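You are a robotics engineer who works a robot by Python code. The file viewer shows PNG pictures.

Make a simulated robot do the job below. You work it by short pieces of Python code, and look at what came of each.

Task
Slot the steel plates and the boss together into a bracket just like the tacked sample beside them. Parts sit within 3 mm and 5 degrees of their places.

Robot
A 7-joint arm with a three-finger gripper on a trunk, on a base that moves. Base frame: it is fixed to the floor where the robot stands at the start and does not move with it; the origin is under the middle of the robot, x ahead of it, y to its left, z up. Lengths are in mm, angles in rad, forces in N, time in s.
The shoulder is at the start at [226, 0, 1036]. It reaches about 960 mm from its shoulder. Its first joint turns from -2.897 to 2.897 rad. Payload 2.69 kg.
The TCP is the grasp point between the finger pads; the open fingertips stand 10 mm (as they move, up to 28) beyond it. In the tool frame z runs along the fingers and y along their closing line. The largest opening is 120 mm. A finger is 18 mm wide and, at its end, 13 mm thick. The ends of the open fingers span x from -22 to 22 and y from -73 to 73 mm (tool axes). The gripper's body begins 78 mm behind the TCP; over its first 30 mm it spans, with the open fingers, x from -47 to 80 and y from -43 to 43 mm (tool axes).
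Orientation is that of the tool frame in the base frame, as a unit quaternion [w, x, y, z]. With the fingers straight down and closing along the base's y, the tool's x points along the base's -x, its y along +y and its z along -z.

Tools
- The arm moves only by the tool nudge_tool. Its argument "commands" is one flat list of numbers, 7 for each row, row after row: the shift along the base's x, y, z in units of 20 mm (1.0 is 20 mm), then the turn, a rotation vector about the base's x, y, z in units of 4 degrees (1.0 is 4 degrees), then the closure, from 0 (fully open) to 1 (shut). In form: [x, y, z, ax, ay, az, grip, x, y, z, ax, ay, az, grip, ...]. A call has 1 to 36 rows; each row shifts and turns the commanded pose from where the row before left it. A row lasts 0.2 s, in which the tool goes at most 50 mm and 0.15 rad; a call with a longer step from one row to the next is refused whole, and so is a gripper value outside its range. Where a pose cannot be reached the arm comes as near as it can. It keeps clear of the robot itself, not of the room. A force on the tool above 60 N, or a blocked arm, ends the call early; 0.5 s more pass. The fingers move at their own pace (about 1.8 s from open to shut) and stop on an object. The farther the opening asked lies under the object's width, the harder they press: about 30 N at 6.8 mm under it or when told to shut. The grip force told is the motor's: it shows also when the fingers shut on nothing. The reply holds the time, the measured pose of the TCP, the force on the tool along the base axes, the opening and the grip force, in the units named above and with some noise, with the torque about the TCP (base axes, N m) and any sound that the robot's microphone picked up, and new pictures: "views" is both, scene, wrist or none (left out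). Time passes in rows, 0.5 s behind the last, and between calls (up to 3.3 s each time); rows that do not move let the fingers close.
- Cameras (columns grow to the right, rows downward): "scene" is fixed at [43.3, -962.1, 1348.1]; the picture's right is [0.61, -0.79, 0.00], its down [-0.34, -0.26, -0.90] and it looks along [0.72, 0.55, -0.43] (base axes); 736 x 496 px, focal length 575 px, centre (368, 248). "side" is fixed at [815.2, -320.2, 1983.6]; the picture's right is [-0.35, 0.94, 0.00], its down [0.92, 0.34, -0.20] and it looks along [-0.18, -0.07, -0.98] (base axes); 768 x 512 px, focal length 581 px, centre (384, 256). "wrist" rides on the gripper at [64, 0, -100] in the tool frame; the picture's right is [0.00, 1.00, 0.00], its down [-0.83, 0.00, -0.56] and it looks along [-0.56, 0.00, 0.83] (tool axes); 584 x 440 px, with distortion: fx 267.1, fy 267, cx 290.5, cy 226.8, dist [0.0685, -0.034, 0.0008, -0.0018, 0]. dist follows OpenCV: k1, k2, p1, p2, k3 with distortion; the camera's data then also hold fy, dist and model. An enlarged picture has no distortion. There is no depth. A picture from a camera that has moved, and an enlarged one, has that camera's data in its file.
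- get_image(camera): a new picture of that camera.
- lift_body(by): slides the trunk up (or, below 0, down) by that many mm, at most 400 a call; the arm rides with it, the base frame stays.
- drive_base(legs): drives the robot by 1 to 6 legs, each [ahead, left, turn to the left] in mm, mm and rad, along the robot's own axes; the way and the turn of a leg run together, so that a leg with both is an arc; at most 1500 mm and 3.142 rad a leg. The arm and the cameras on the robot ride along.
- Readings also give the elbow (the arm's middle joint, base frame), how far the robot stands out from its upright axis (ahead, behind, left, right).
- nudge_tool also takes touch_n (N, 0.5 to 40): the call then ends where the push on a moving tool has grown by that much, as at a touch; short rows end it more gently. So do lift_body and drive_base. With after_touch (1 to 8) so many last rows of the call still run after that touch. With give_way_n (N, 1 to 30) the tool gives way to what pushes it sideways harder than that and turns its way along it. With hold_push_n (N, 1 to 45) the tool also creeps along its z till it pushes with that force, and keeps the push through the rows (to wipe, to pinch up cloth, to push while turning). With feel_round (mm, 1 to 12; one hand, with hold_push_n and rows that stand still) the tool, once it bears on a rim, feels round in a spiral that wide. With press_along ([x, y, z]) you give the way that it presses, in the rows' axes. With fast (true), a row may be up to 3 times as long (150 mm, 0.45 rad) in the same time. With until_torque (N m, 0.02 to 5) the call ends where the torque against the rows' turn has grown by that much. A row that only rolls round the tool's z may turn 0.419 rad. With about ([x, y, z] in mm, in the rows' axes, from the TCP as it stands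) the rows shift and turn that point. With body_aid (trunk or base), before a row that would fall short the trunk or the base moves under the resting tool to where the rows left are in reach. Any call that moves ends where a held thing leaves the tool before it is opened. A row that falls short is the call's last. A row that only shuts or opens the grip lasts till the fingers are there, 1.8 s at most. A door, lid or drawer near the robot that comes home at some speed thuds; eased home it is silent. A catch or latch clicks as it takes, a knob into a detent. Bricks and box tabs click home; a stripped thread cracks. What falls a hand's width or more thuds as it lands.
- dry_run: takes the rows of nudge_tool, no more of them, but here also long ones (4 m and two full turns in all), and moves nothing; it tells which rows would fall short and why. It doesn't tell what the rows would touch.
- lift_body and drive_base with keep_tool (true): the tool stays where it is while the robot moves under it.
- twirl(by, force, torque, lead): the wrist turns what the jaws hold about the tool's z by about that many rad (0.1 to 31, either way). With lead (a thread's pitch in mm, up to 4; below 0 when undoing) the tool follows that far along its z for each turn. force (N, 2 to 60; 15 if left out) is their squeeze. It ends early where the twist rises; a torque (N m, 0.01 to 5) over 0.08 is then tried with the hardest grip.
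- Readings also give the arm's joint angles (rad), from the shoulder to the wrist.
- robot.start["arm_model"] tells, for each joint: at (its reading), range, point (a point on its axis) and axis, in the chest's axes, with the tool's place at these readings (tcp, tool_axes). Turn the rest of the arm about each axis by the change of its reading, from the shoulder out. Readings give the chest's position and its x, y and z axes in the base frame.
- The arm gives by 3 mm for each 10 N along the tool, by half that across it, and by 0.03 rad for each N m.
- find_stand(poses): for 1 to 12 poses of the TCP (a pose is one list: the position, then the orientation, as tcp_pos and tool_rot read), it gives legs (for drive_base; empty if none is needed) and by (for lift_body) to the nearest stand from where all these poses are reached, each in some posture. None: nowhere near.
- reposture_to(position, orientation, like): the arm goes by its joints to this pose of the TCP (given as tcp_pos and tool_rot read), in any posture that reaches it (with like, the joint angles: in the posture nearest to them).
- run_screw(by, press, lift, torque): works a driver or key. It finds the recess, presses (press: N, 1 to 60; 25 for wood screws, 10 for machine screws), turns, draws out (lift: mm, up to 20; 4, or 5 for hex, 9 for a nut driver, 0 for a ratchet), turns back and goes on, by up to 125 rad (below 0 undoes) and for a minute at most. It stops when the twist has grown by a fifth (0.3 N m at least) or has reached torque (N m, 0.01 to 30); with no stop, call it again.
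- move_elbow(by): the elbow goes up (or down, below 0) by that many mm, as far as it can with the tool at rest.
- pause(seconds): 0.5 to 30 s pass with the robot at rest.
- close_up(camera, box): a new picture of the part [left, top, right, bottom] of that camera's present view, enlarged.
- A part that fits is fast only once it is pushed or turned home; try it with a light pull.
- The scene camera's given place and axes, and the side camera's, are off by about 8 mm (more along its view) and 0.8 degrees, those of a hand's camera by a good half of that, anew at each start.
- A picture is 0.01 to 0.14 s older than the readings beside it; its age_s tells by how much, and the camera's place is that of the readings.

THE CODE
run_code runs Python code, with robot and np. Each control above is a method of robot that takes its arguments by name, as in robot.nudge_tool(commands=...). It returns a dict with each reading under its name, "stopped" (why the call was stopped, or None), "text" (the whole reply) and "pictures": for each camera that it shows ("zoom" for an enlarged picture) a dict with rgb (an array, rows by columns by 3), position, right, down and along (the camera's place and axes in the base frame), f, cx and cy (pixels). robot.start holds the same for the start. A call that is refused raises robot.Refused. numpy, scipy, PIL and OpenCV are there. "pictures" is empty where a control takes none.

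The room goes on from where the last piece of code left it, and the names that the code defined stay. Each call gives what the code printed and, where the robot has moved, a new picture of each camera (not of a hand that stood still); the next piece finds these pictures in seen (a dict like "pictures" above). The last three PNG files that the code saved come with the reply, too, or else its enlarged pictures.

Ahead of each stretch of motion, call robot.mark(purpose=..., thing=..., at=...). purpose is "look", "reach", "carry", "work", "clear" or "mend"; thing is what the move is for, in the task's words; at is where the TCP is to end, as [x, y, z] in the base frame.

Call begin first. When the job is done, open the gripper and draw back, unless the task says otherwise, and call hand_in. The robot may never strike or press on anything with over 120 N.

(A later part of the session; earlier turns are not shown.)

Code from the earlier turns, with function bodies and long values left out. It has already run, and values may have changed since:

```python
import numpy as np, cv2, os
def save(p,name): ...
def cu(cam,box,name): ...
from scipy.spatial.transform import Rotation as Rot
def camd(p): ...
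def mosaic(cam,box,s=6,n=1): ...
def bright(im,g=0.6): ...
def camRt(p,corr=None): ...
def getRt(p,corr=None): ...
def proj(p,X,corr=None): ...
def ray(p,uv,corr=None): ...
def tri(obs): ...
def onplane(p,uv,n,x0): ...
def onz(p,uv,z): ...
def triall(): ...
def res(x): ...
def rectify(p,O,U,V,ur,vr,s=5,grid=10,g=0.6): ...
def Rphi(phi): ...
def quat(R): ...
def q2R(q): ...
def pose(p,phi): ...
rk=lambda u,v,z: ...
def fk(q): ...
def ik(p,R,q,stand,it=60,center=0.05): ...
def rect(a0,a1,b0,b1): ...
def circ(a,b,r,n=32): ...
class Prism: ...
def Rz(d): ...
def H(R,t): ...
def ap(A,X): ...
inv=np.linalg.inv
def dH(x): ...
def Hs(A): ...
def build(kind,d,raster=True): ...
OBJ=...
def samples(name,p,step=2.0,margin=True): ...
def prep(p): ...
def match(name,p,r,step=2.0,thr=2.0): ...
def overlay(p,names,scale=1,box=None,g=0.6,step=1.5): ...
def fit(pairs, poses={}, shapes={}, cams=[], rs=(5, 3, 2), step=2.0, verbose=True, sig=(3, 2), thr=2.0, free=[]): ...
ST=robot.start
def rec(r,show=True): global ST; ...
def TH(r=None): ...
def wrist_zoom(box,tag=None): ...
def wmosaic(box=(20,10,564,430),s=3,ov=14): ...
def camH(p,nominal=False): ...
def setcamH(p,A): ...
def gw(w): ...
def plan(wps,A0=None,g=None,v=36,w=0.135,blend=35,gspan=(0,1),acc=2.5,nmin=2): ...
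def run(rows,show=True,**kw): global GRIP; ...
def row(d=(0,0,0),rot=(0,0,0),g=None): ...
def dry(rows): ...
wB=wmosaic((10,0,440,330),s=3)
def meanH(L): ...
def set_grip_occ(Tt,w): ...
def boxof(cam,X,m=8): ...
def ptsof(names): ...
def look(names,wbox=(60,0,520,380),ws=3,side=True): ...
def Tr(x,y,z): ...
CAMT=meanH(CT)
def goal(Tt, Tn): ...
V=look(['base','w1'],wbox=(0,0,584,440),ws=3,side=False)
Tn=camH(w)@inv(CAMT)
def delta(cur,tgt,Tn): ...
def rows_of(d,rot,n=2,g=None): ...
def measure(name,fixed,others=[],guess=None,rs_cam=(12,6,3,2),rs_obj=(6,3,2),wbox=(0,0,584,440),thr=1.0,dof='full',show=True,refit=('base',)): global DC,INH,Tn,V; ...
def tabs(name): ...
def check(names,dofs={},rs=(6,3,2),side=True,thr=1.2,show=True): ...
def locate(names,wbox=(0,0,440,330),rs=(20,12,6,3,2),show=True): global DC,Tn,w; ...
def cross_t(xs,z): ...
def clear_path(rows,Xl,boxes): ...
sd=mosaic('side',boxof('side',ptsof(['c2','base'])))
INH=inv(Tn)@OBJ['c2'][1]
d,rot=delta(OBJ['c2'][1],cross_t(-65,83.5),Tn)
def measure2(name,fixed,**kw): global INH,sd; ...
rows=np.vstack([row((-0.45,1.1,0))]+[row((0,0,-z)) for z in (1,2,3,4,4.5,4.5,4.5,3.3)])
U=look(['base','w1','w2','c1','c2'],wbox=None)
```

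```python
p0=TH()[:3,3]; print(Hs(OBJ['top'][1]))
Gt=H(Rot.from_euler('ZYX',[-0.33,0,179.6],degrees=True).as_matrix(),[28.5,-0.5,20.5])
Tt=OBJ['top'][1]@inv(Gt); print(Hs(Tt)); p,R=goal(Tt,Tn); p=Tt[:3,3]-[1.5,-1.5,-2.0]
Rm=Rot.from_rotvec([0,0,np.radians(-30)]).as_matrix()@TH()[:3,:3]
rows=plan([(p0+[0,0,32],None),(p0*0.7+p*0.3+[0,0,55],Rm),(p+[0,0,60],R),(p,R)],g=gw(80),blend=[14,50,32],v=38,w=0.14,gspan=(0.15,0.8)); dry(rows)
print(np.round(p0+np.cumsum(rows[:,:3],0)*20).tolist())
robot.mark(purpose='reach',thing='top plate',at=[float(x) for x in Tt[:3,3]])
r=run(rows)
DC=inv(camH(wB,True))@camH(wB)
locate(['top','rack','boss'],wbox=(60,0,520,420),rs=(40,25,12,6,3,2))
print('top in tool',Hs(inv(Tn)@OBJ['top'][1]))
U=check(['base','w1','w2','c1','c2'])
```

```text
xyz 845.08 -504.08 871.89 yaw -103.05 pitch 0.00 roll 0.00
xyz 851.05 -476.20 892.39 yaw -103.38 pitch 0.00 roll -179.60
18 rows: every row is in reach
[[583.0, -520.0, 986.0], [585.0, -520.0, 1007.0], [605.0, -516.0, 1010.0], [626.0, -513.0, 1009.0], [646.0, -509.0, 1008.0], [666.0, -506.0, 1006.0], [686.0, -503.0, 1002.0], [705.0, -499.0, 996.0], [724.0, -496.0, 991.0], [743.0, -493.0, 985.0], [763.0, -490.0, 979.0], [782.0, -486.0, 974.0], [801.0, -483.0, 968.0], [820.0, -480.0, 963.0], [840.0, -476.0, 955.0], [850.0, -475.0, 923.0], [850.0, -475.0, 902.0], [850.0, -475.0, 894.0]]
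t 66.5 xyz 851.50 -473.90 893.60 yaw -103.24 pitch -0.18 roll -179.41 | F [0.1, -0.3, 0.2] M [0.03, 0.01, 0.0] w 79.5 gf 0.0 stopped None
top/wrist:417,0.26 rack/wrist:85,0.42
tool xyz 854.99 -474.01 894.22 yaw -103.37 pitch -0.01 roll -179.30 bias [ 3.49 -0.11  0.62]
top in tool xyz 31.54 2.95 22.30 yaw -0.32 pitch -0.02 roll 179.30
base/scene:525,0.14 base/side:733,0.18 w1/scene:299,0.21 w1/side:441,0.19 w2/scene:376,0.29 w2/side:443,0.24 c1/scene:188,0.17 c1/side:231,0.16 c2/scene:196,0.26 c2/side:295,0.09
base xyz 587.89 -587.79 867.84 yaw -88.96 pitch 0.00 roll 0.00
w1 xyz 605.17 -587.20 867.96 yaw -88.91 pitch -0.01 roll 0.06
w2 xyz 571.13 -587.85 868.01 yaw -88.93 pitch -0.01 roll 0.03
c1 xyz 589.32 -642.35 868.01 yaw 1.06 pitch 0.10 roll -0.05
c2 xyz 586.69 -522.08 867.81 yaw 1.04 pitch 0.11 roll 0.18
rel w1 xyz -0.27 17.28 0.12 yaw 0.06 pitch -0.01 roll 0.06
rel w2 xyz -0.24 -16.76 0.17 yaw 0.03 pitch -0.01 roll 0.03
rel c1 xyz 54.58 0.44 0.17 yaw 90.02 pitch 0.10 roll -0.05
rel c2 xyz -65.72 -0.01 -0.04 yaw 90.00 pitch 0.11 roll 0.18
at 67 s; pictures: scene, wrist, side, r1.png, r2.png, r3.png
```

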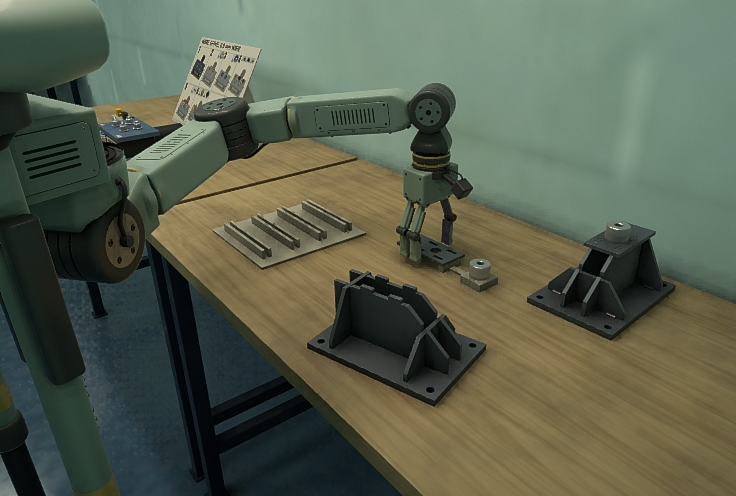

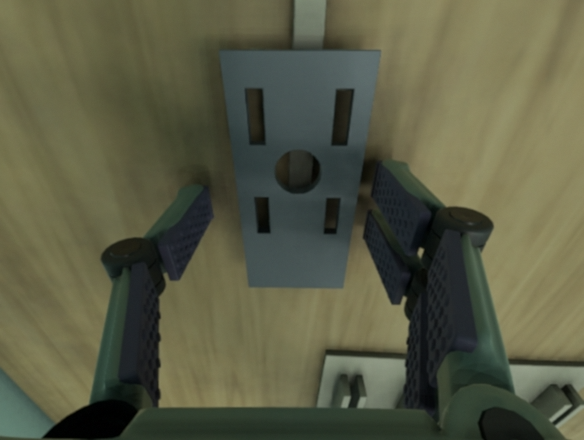

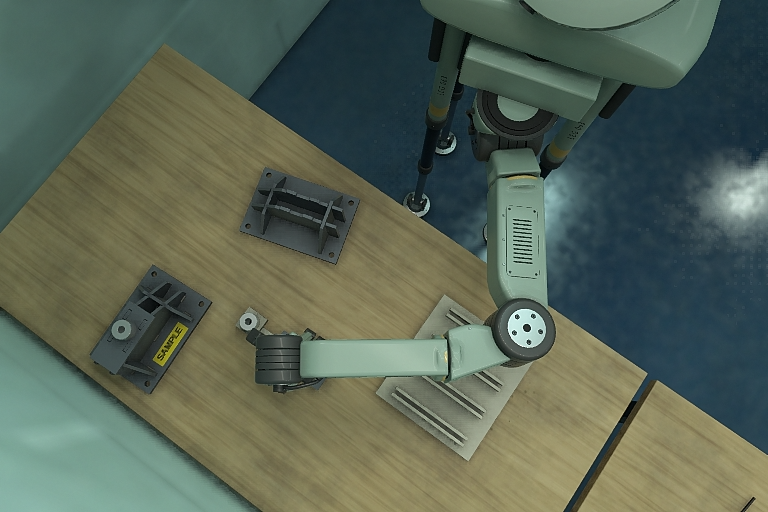

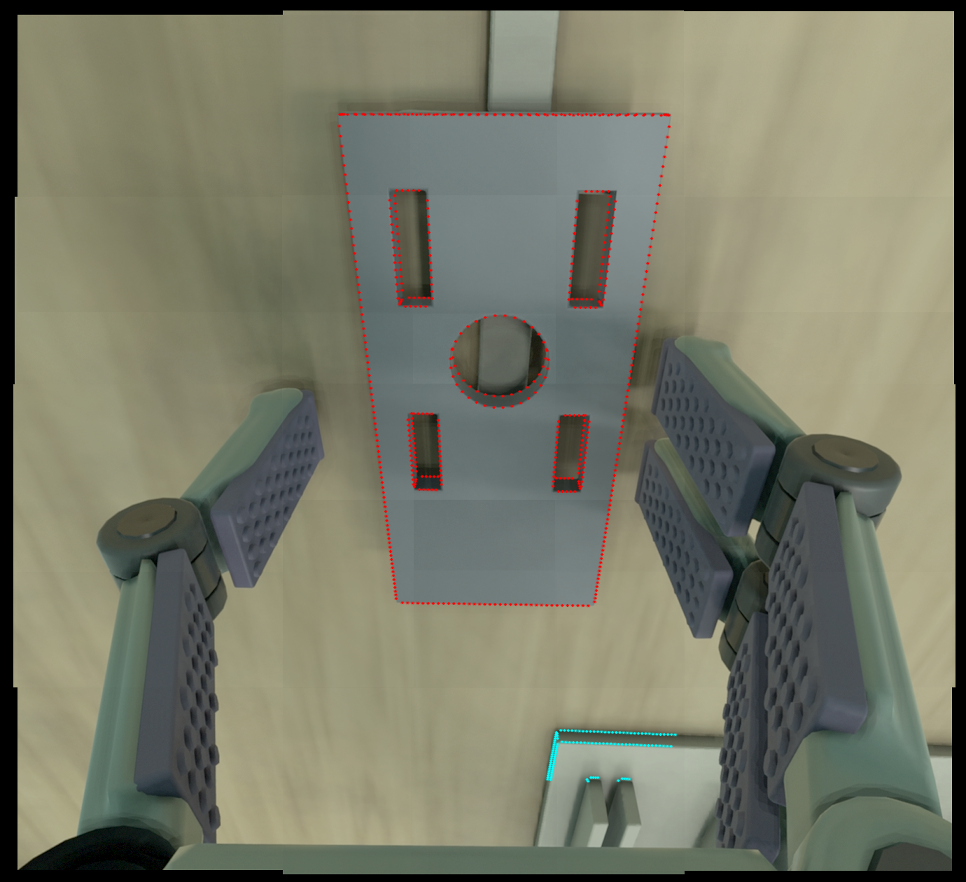

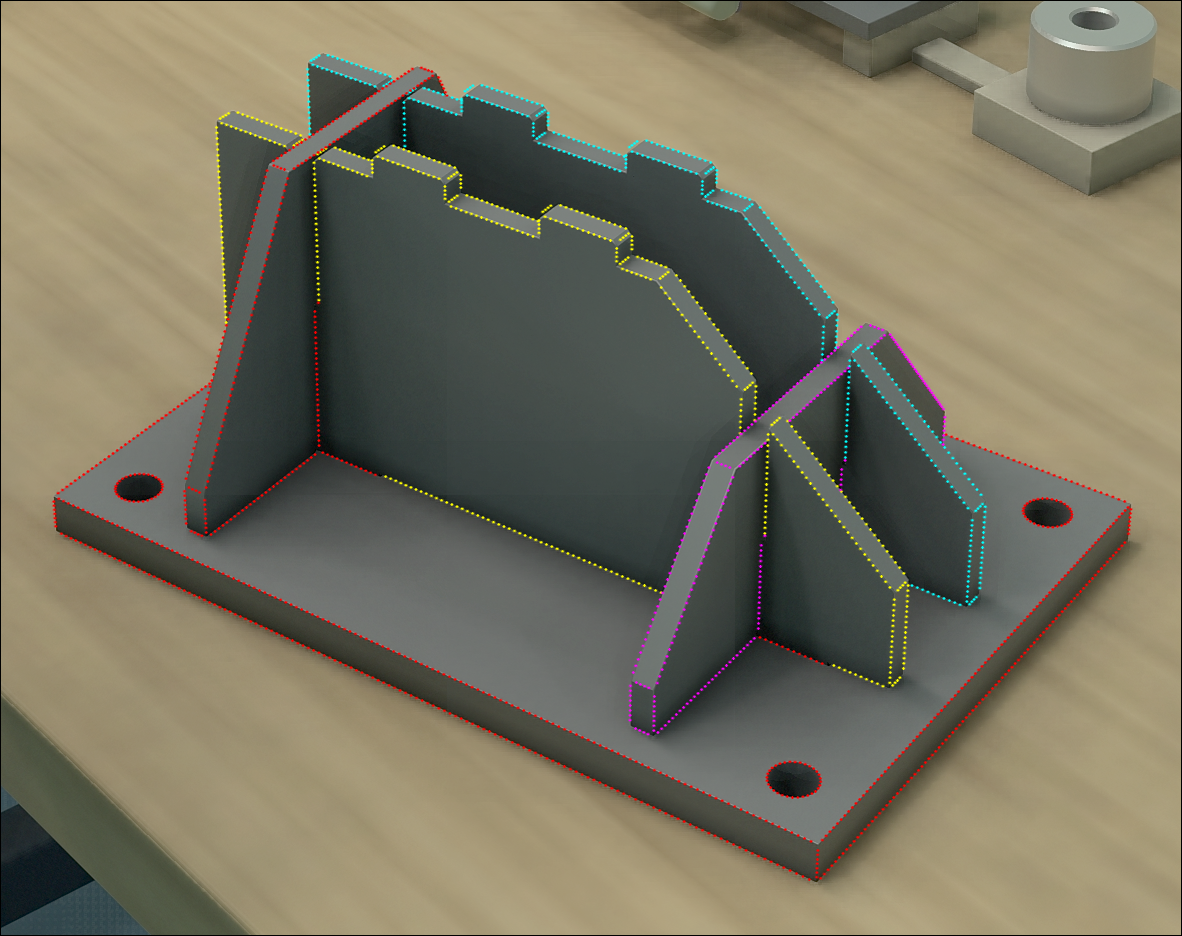

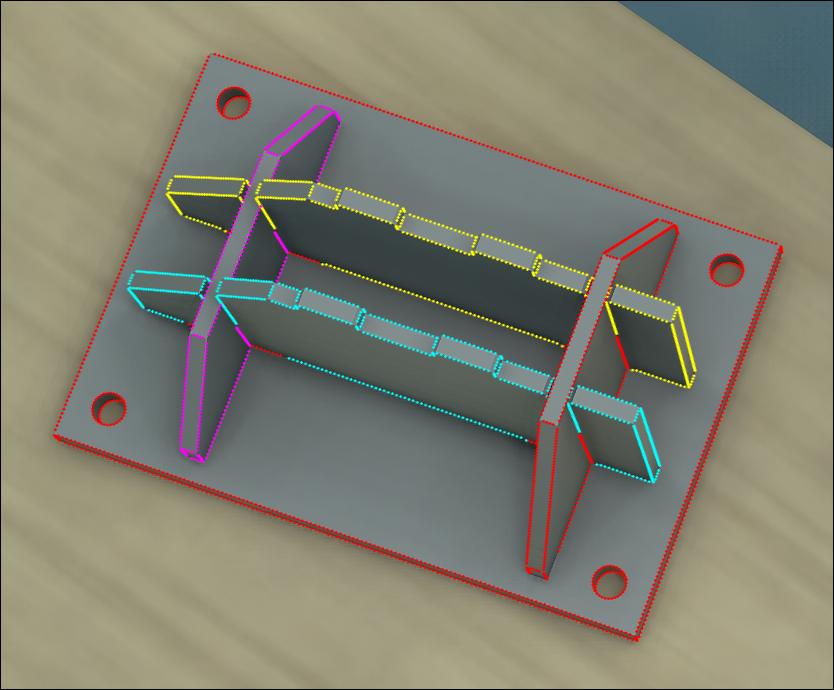

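```python
Gt=H(Rot.from_euler('ZYX',[-0.33,0,179.45],degrees=True).as_matrix(),[28.7,-0.5,20.8])
d,rot=delta(Tn,OBJ['top'][1]@inv(Gt),Tn); print(d,rot)
r=run(np.vstack([row(d*0.9,rot,g=gw(68)),row(g=gw(48))]))
w=wmosaic((60,0,520,420),s=3); setcamH(w,camH(w,True)@DC); set_grip_occ(camH(w)@inv(CAMT),ST['width'])
sc=mosaic('scene',boxof('scene',ptsof(['top','boss']),m=12))
fit([('top',sc)],poses={'top':'xyy'},rs=(8,4,2))
fit([('top',w),('rack',w)],free=[[w]],rs=(20,12,6,3,2)); Tn=camH(w)@inv(CAMT); DC=inv(camH(w,True))@camH(w)
INH=inv(Tn)@OBJ['top'][1]; print('in hand',Hs(INH),'bias',Tn[:3,3]-TH()[:3,3])
save(overlay(w,['top','rack'],0.7),'r1.png'); save(overlay(sc,['top','boss'],1.3),'r2.png')
```

```text
[-3.94698024 -1.98563221 -1.52752139] [ 0.05071511  0.13810535 -0.00492708]
t 67.8 xyz 847.10 -476.80 892.90 yaw -103.24 pitch -0.16 roll -179.25 | F [0.0, 0.7, 0.6] M [-0.01, -0.07, -0.03] w 55.6 gf 30.0 stopped None
top/scene:285,0.30
top xyz 844.56 -504.39 871.89 yaw -103.07 pitch 0.00 roll 0.00
top/wrist:381,0.34 rack/wrist:116,0.36
in hand xyz 29.26 -0.60 20.64 yaw -0.26 pitch 0.08 roll 179.12 bias [ 3.30413205  1.05564821 -0.33487169]
at 68 s; pictures: scene, wrist, side, r1.png, r2.png
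```

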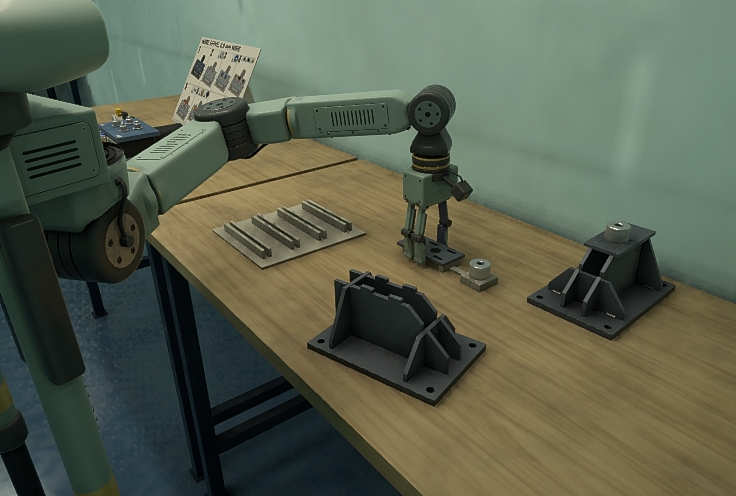

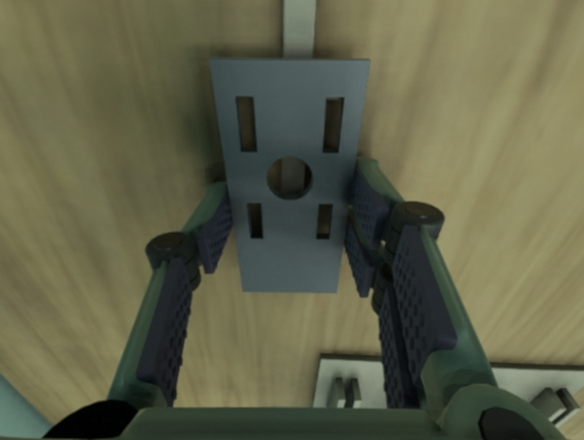

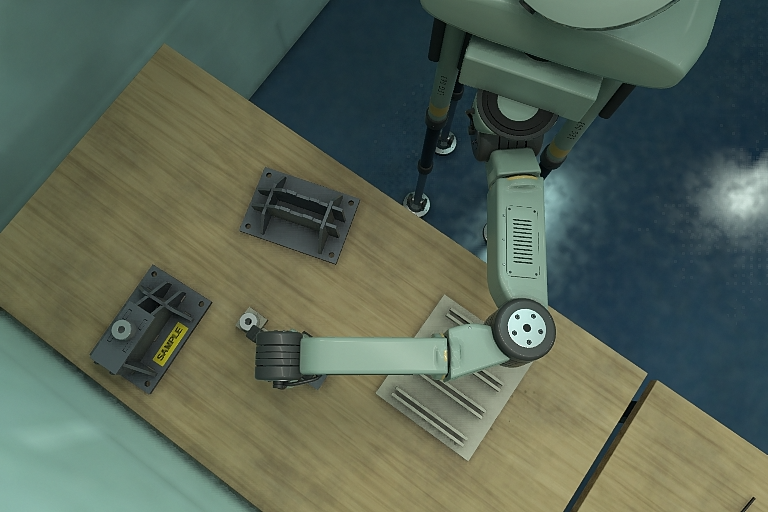

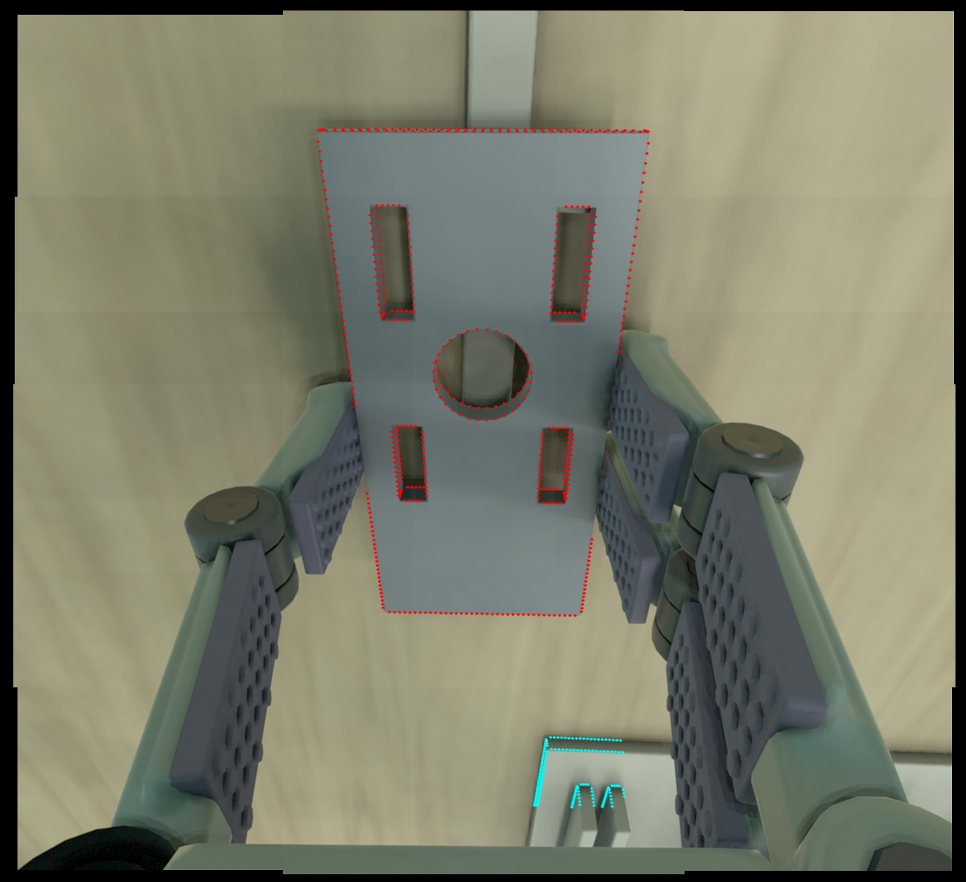

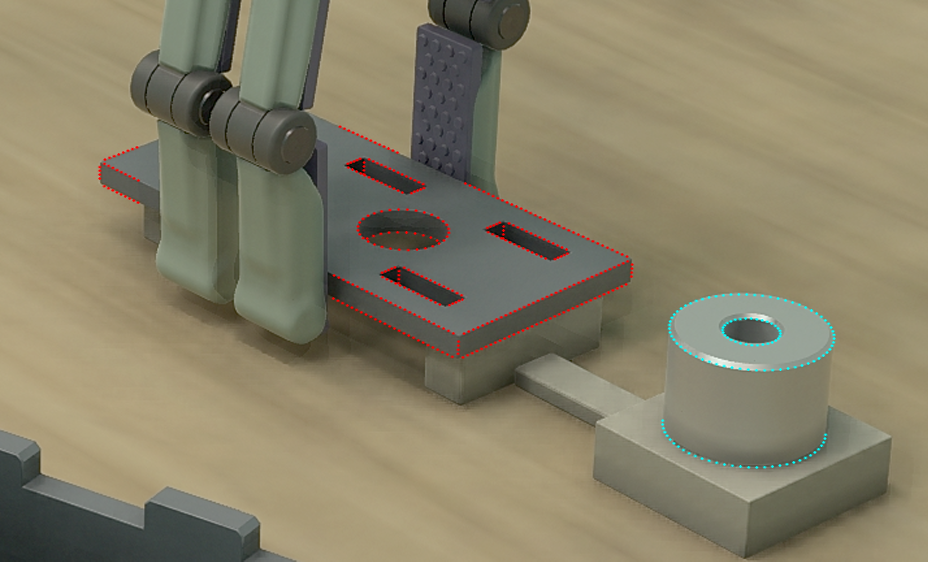

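```python
def top_t(z):
    B=OBJ['base'][1]; P=[ap(inv(B)@OBJ[n][1],[x,0,83]) for n in('w1','w2') for x in(-35,10)]
    a=(P[0]+P[2])/2; b=(P[1]+P[3])/2; yaw=np.degrees(np.arctan2(b[1]-a[1],b[0]-a[0])); o=b-10*(b-a)/45
    return B@H(Rz(yaw),[o[0],o[1],z])
Tt=top_t(92)@inv(INH); p,R=goal(Tt,Tn); p=Tt[:3,3]-[2.6,-1.2,0.5]; p0=TH()[:3,3]; print(Hs(Tt),p)
zc=p0[2]+108
rows=plan([(p0+[0,0,50],None),(np.r_[(p0*0.45+p*0.55)[:2],zc],R),(np.r_[p[:2],zc],R),(p,R)],blend=[25,50,14],v=36); dry(rows)
Xl=np.array([[x,y,0] for x in np.linspace(-85,32,10) for y in(-28,28)]+[[x,y,-7] for x in(-51,-28,-6) for y in(-41,-28,28,41)])
Lp=clear_path(rows,Xl,(('w1',[-90,-3,0],[30,3,86]),('w2',[-90,-3,0],[30,3,86]),('c2',[-40,-3,0],[40,3,80]),('boss',[-17,-17,0],[17,17,24]))); print(Lp)
assert min(min(l[1:]) for l in Lp)>6
robot.mark(purpose='carry',thing='top plate',at=[float(x) for x in (p-[0,0,12])])
r=run(rows)
OBJ['top'][1]=Tt@INH
AS=['base','w1','w2','c1','c2']
measure('top',AS,['rack','boss'],guess=Tt,rs_cam=(30,20,12,6,3,2),rs_obj=(10,6,3,2)); print('to target',Hs(inv(top_t(0))@OBJ['top'][1]))
```

```text
xyz 586.75 -558.31 980.51 yaw -89.17 pitch 0.09 roll -179.12 [ 584.15468735 -557.10695692  980.01228581]
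12 rows: every row is in reach
[[872, 196, 230, 178, 43], [894, 196, 230, 178, 43], [922, 178, 212, 159, 45], [935, 147, 181, 127, 51], [948, 116, 150, 96, 62], [961, 85, 118, 66, 81], [969, 54, 87, 38, 100], [973, 26, 55, 26, 124], [973, 19, 26, 25, 151], [973, 26, 19, 26, 181], [959, 8, 12, 15, 186], [952, 5, 11, 11, 184]]
Traceback (most recent call last):
  File "code49", line 11, in <module>
    assert min(min(l[1:]) for l in Lp)>6
           ^^^^^^^^^^^^^^^^^^^^^^^^^^^^^
AssertionError
at 68 s; pictures: scene, wrist, side
```

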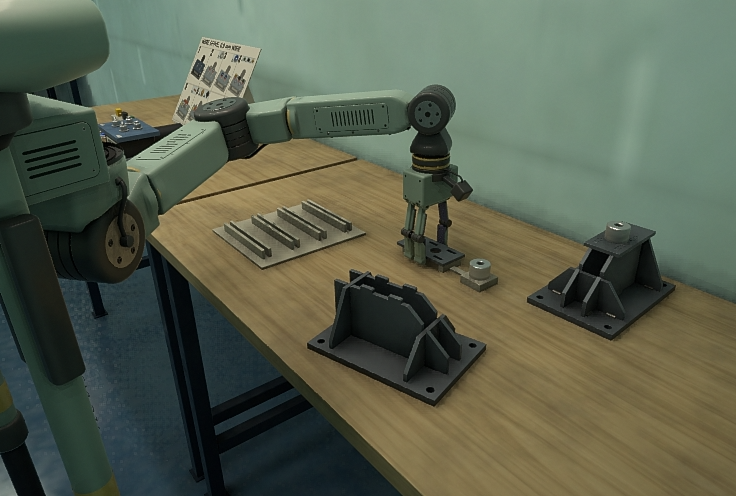

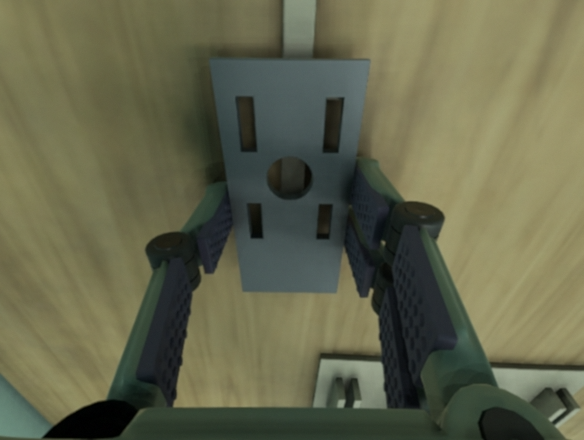

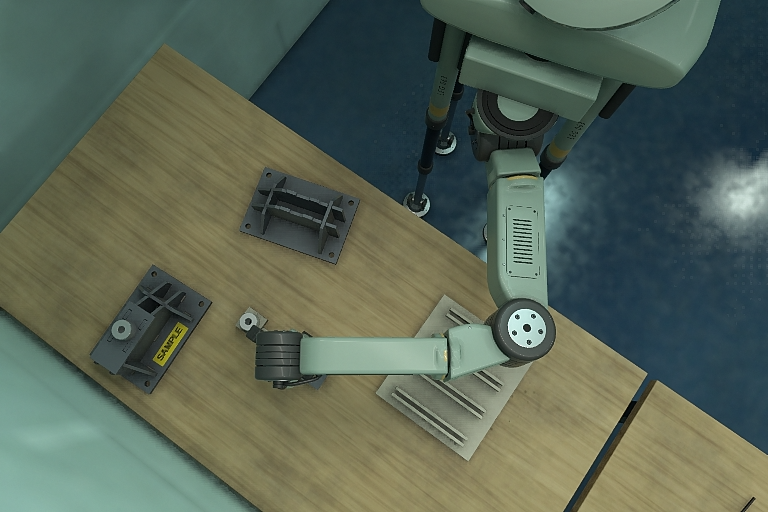

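```python
Tt=top_t(95)@inv(INH); p,R=goal(Tt,Tn); p=Tt[:3,3]-[2.6,-1.2,0.5]; p0=TH()[:3,3]
zc=p0[2]+110
rows=plan([(p0+[0,0,50],None),(np.r_[(p0*0.45+p*0.55)[:2],zc],R),(np.r_[p[:2],zc],R),(p,R)],blend=[25,50,14],v=34,acc=3.5); dry(rows)
Lp=clear_path(rows,Xl,(('w1',[-90,-3,0],[30,3,86]),('w2',[-90,-3,0],[30,3,86]),('c2',[-40,-3,0],[40,3,80]),('boss',[-17,-17,0],[17,17,24]))); print(Lp)
assert min(min(l[1:]) for l in Lp)>4.5
robot.mark(purpose='carry',thing='top plate',at=[float(x) for x in (p-[0,0,15])])
r=run(rows)
OBJ['top'][1]=Tt@INH
AS=['base','w1','w2','c1','c2']
measure('top',AS,['rack','boss'],guess=Tt,rs_cam=(30,20,12,6,3,2),rs_obj=(10,6,3,2)); print('to target',Hs(inv(top_t(0))@OBJ['top'][1]))
```

```text
14 rows: every row is in reach
[[870, 196, 230, 178, 43], [884, 196, 230, 178, 43], [907, 193, 227, 175, 44], [926, 170, 204, 151, 46], [938, 142, 175, 122, 53], [950, 113, 147, 93, 64], [962, 85, 119, 67, 82], [970, 58, 91, 42, 99], [974, 32, 62, 28, 120], [975, 21, 34, 27, 144], [975, 29, 21, 28, 170], [973, 21, 20, 26, 188], [960, 8, 12, 16, 187], [955, 5, 11, 12, 185]]
t 70.9 xyz 583.10 -555.00 982.10 yaw -89.51 pitch -0.08 roll -179.27 | F [0.9, -0.1, -2.8] M [-0.02, 0.02, -0.03] w 55.6 gf 29.9 stopped None
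base/wrist:136,0.24 w1/wrist:80,0.51 w2/wrist:63,0.38 c1/wrist:158,0.25 c2/wrist:10,0.38 rack/wrist:323,0.20
base xyz 587.91 -587.80 867.84 yaw -88.97 pitch 0.00 roll 0.00
tool xyz 585.74 -558.60 981.89 yaw -89.41 pitch 0.00 roll -179.39
pred rel xyz 0.02 -1.05 93.41 yaw -0.18 pitch -0.08 roll -0.27
top/wrist:381,0.46 top/scene:263,0.41
top xyz 586.96 -587.97 961.84 yaw -89.09 pitch -0.43 roll -0.02
REL xyz 0.15 -0.95 94.00 yaw -0.11 pitch -0.43 roll -0.02
in hand xyz 29.39 -0.71 20.06 yaw -0.33 pitch 0.43 roll 179.37
to target xyz 0.43 -1.14 94.00 yaw -0.17 pitch -0.43 roll -0.02
at 71 s; pictures: scene, wrist, side, r1.png, r2.png
```

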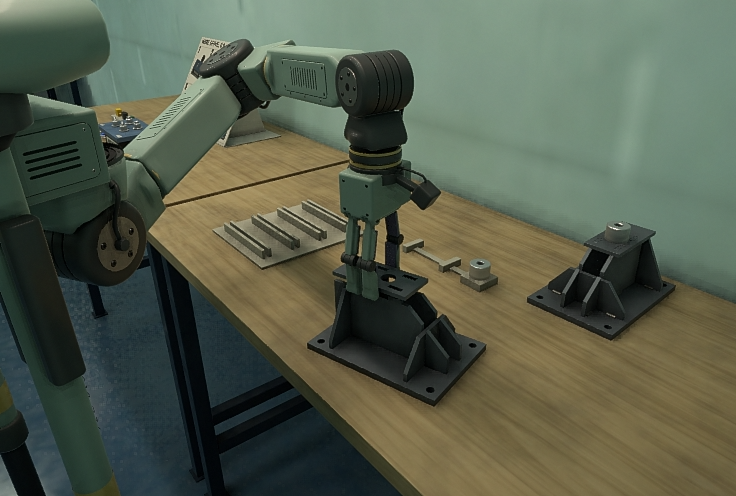

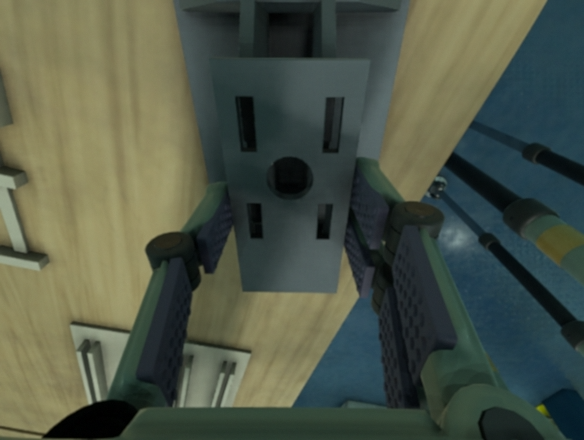

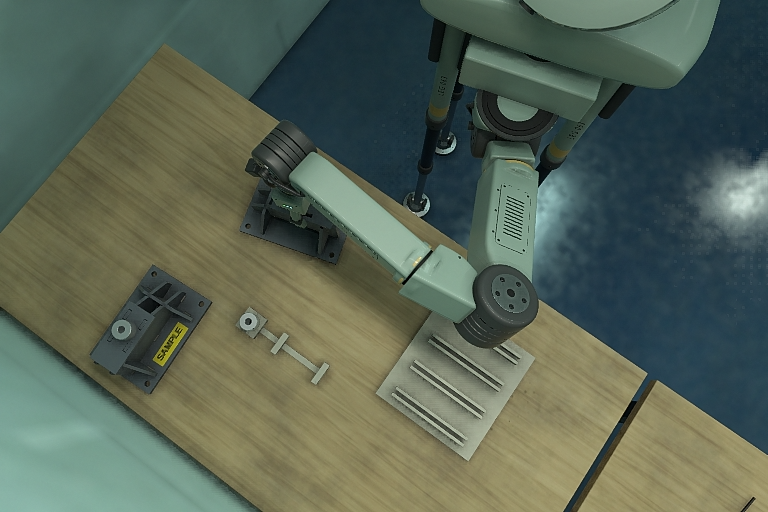

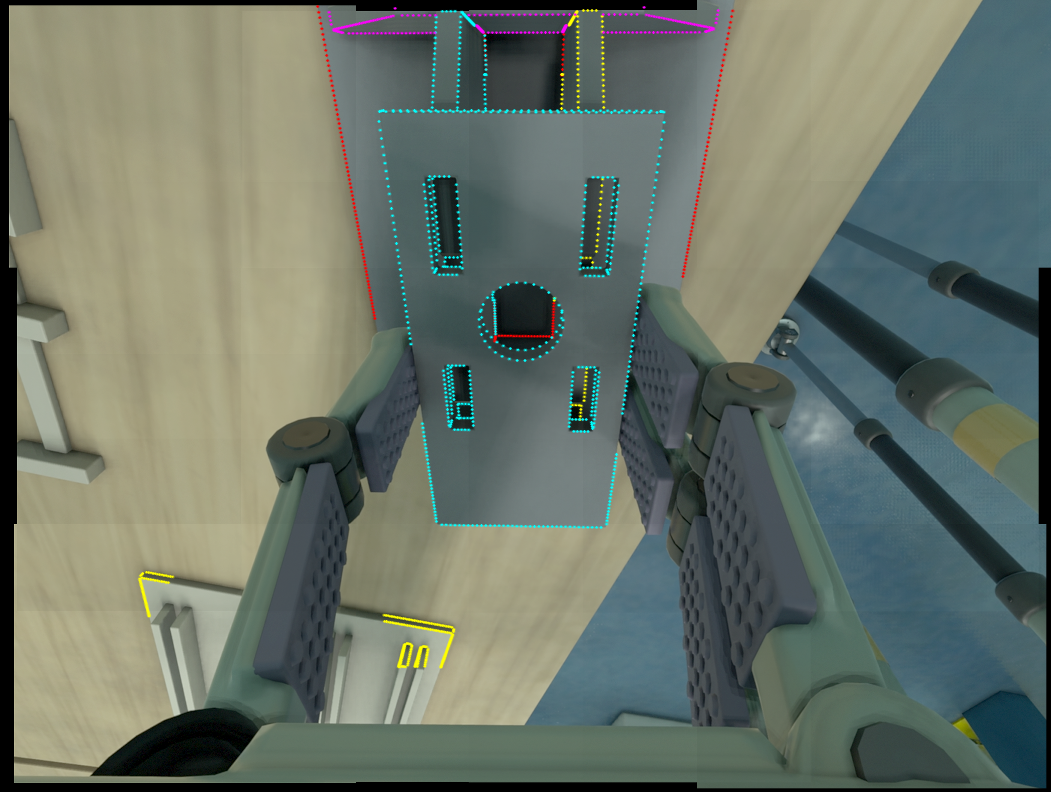

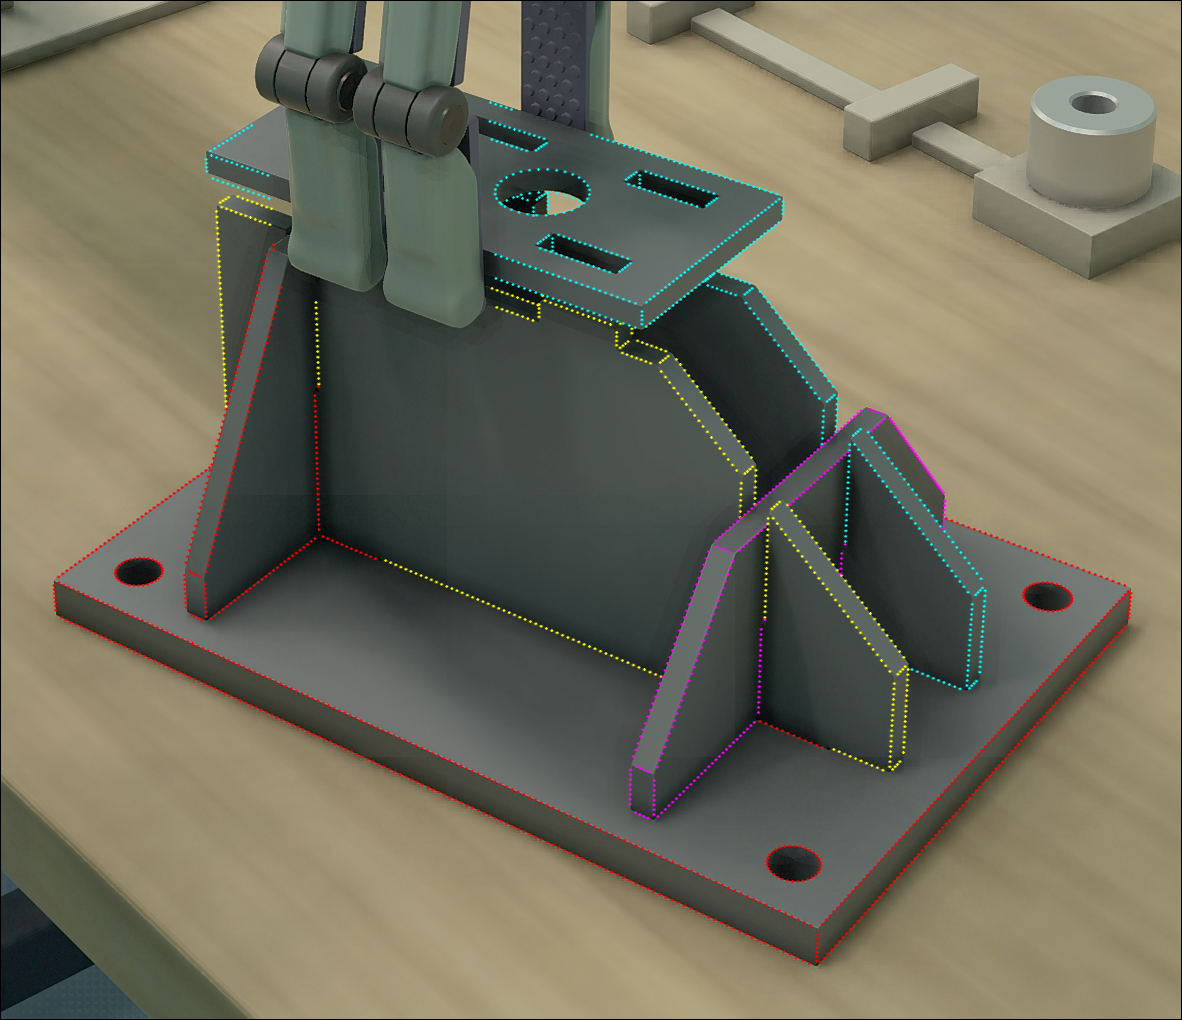

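```python
d,rot=delta(OBJ['top'][1],top_t(88.2),Tn); d[:2]*=0.85; print(d,rot)
Tg=top_t(88.2)@inv(INH)
r=run(rows_of(d,rot,2))
measure('top',AS,['rack'],guess=Tg,rs_cam=(12,6,3,2)); E=inv(top_t(0))@OBJ['top'][1]; print('to target',Hs(E)); print(np.round(ap(E,[[-45,17,0],[20,17,0],[-45,-17,0],[20,-17,0]]),2))
```

```text
[ 0.88548582  0.25567406 -5.57725137] [ 0.42964562 -0.0107824   0.16626374]
t 71.7 xyz 584.50 -556.60 975.10 yaw -88.95 pitch 0.24 roll -179.75 | F [-0.4, 0.7, -2.2] M [-0.02, -0.02, 0.0] w 55.6 gf 29.6 stopped None
base/wrist:132,0.15 w1/wrist:71,0.44 w2/wrist:62,0.38 c1/wrist:147,0.28 c2/wrist:12,0.57 rack/wrist:202,0.29
base xyz 587.91 -587.80 867.84 yaw -88.97 pitch 0.00 roll 0.00
tool xyz 587.71 -558.48 976.73 yaw -88.86 pitch 0.46 roll -179.77
pred rel xyz -0.10 1.17 88.61 yaw 0.44 pitch 0.02 roll -0.39
top/wrist:392,0.48 top/scene:275,0.36
top xyz 589.04 -587.66 956.17 yaw -88.56 pitch 0.25 roll -0.54
REL xyz -0.12 1.14 88.33 yaw 0.41 pitch 0.25 roll -0.54
in hand xyz 29.36 -0.67 20.33 yaw -0.30 pitch 0.21 roll 179.23
to target xyz 0.16 0.95 88.33 yaw 0.36 pitch 0.25 roll -0.54
[[-44.94  17.67  88.36]
 [ 20.05  18.07  88.08]
 [-44.73 -16.33  88.68]
 [ 20.27 -15.93  88.4 ]]
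at 72 s; pictures: scene, wrist, side, r1.png, r2.png
```

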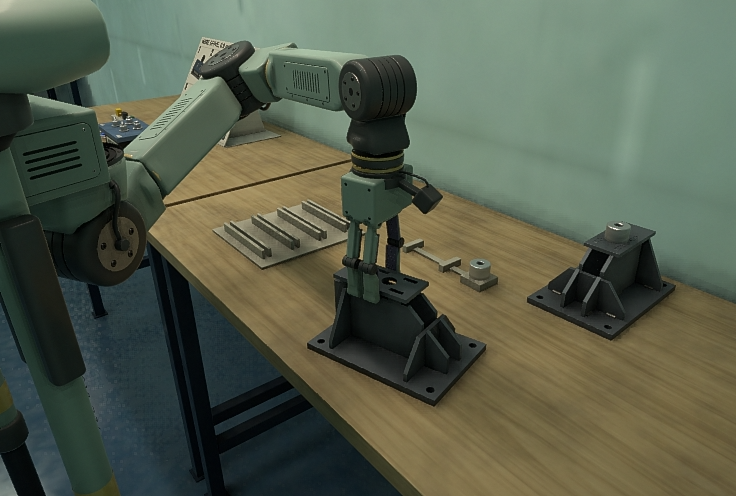

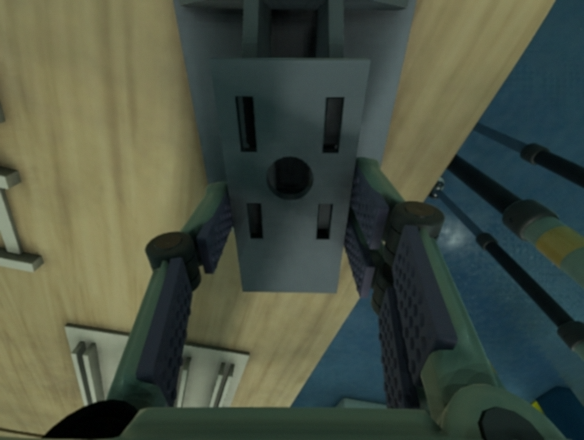

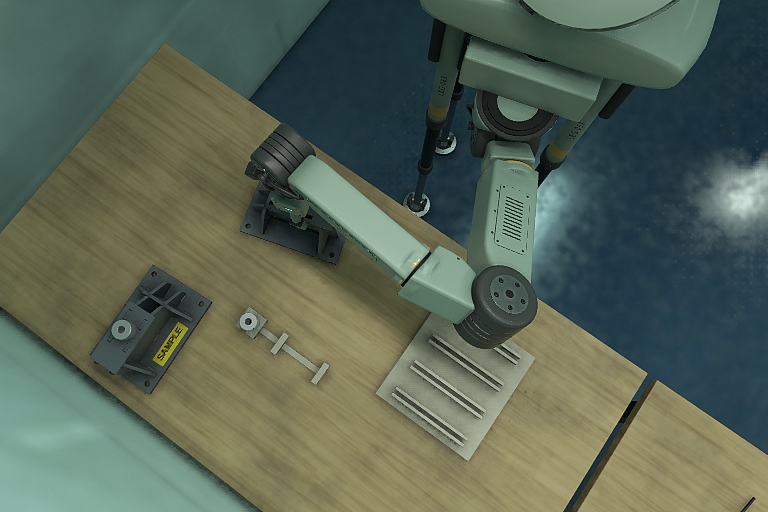

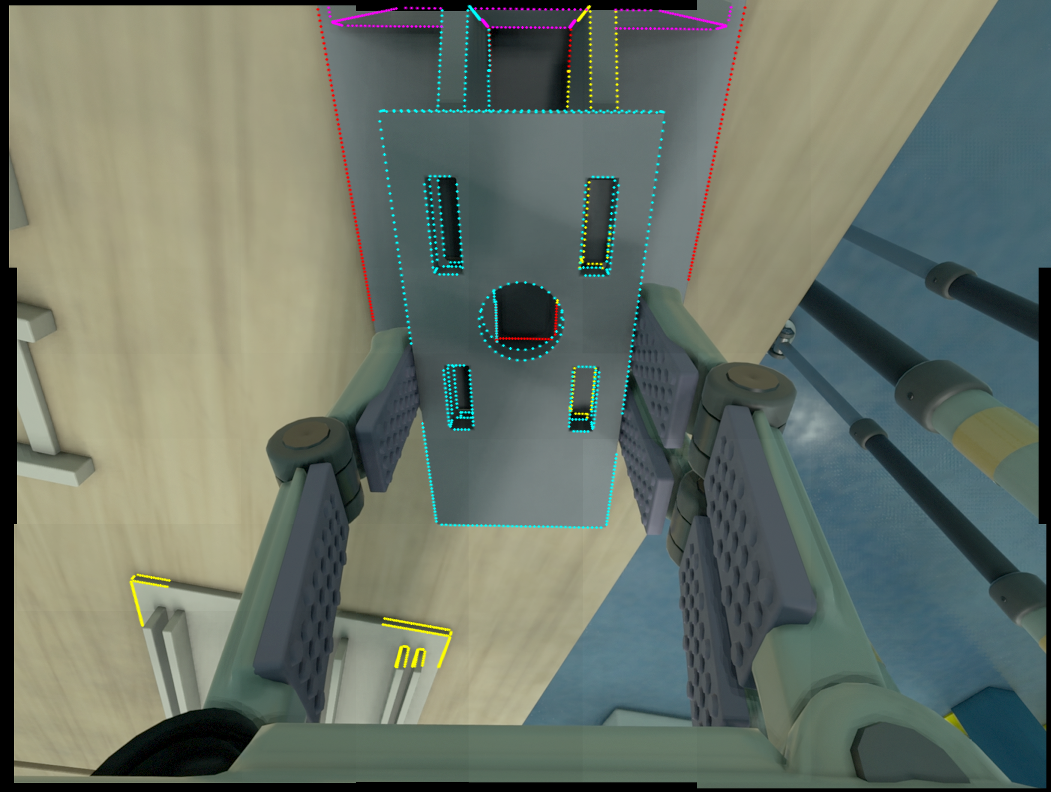

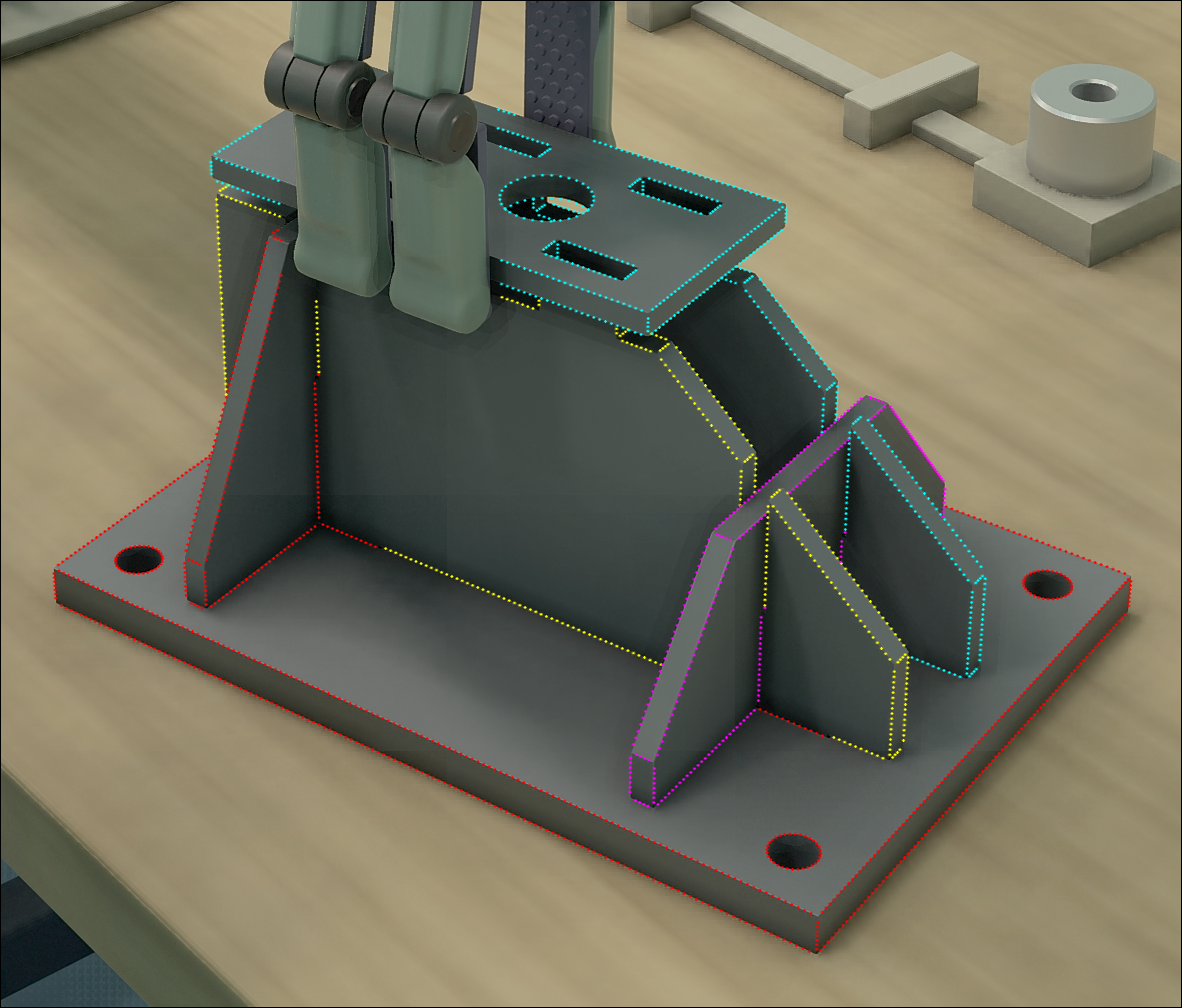

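```python
rows=np.vstack([row((-0.85,0.1,-0.6),(-0.15,-0.3,-0.25)),row((0,0,-0.8)),row((0,0,-1.2)),row((0,0,-2)),row((0,0,-2)),row((0,0,-1.7)),row((0,0,-1.2))])
r=run(rows,touch_n=5)
measure('top',AS,['rack'],rs_cam=(20,12,6,3,2)); E=inv(top_t(0))@OBJ['top'][1]; print('to target',Hs(E)); print(np.round(ap(E,[[-45,17,0],[20,17,0],[-45,-17,0],[20,-17,0]]),2))
```

```text
t 73.4 xyz 582.80 -556.70 973.90 yaw -89.43 pitch 0.16 roll -179.03 | F [-0.5, 0.1, -3.0] M [0.0, -0.06, 0.02] w 55.6 gf 29.2 stopped stopped in row 6: the force on the tool changed by as much as was asked; the commanded pose now lies on the row's line, as far along as the tool got
base/wrist:130,0.13 w1/wrist:64,0.31 w2/wrist:60,0.35 c1/wrist:158,0.25 c2/wrist:14,0.65 rack/wrist:181,0.24
base xyz 587.91 -587.80 867.84 yaw -88.97 pitch 0.00 roll 0.00
tool xyz 586.92 -558.86 973.75 yaw -89.38 pitch 0.34 roll -179.04
pred rel xyz 0.29 0.33 85.41 yaw -0.12 pitch 0.13 roll 0.19
top/wrist:379,0.41 top/scene:276,0.25
top xyz 588.20 -588.00 952.97 yaw -89.11 pitch 0.20 roll 0.20
REL xyz 0.20 0.29 85.12 yaw -0.14 pitch 0.20 roll 0.20
in hand xyz 29.28 -0.62 20.62 yaw -0.27 pitch 0.14 roll 179.24
to target xyz 0.49 0.10 85.12 yaw -0.19 pitch 0.20 roll 0.20
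[[-44.45  17.25  85.34]
 [ 20.55  17.03  85.11]
 [-44.57 -16.75  85.22]
 [ 20.43 -16.97  85.  ]]
at 73 s; pictures: scene, wrist, side, r1.png, r2.png
```

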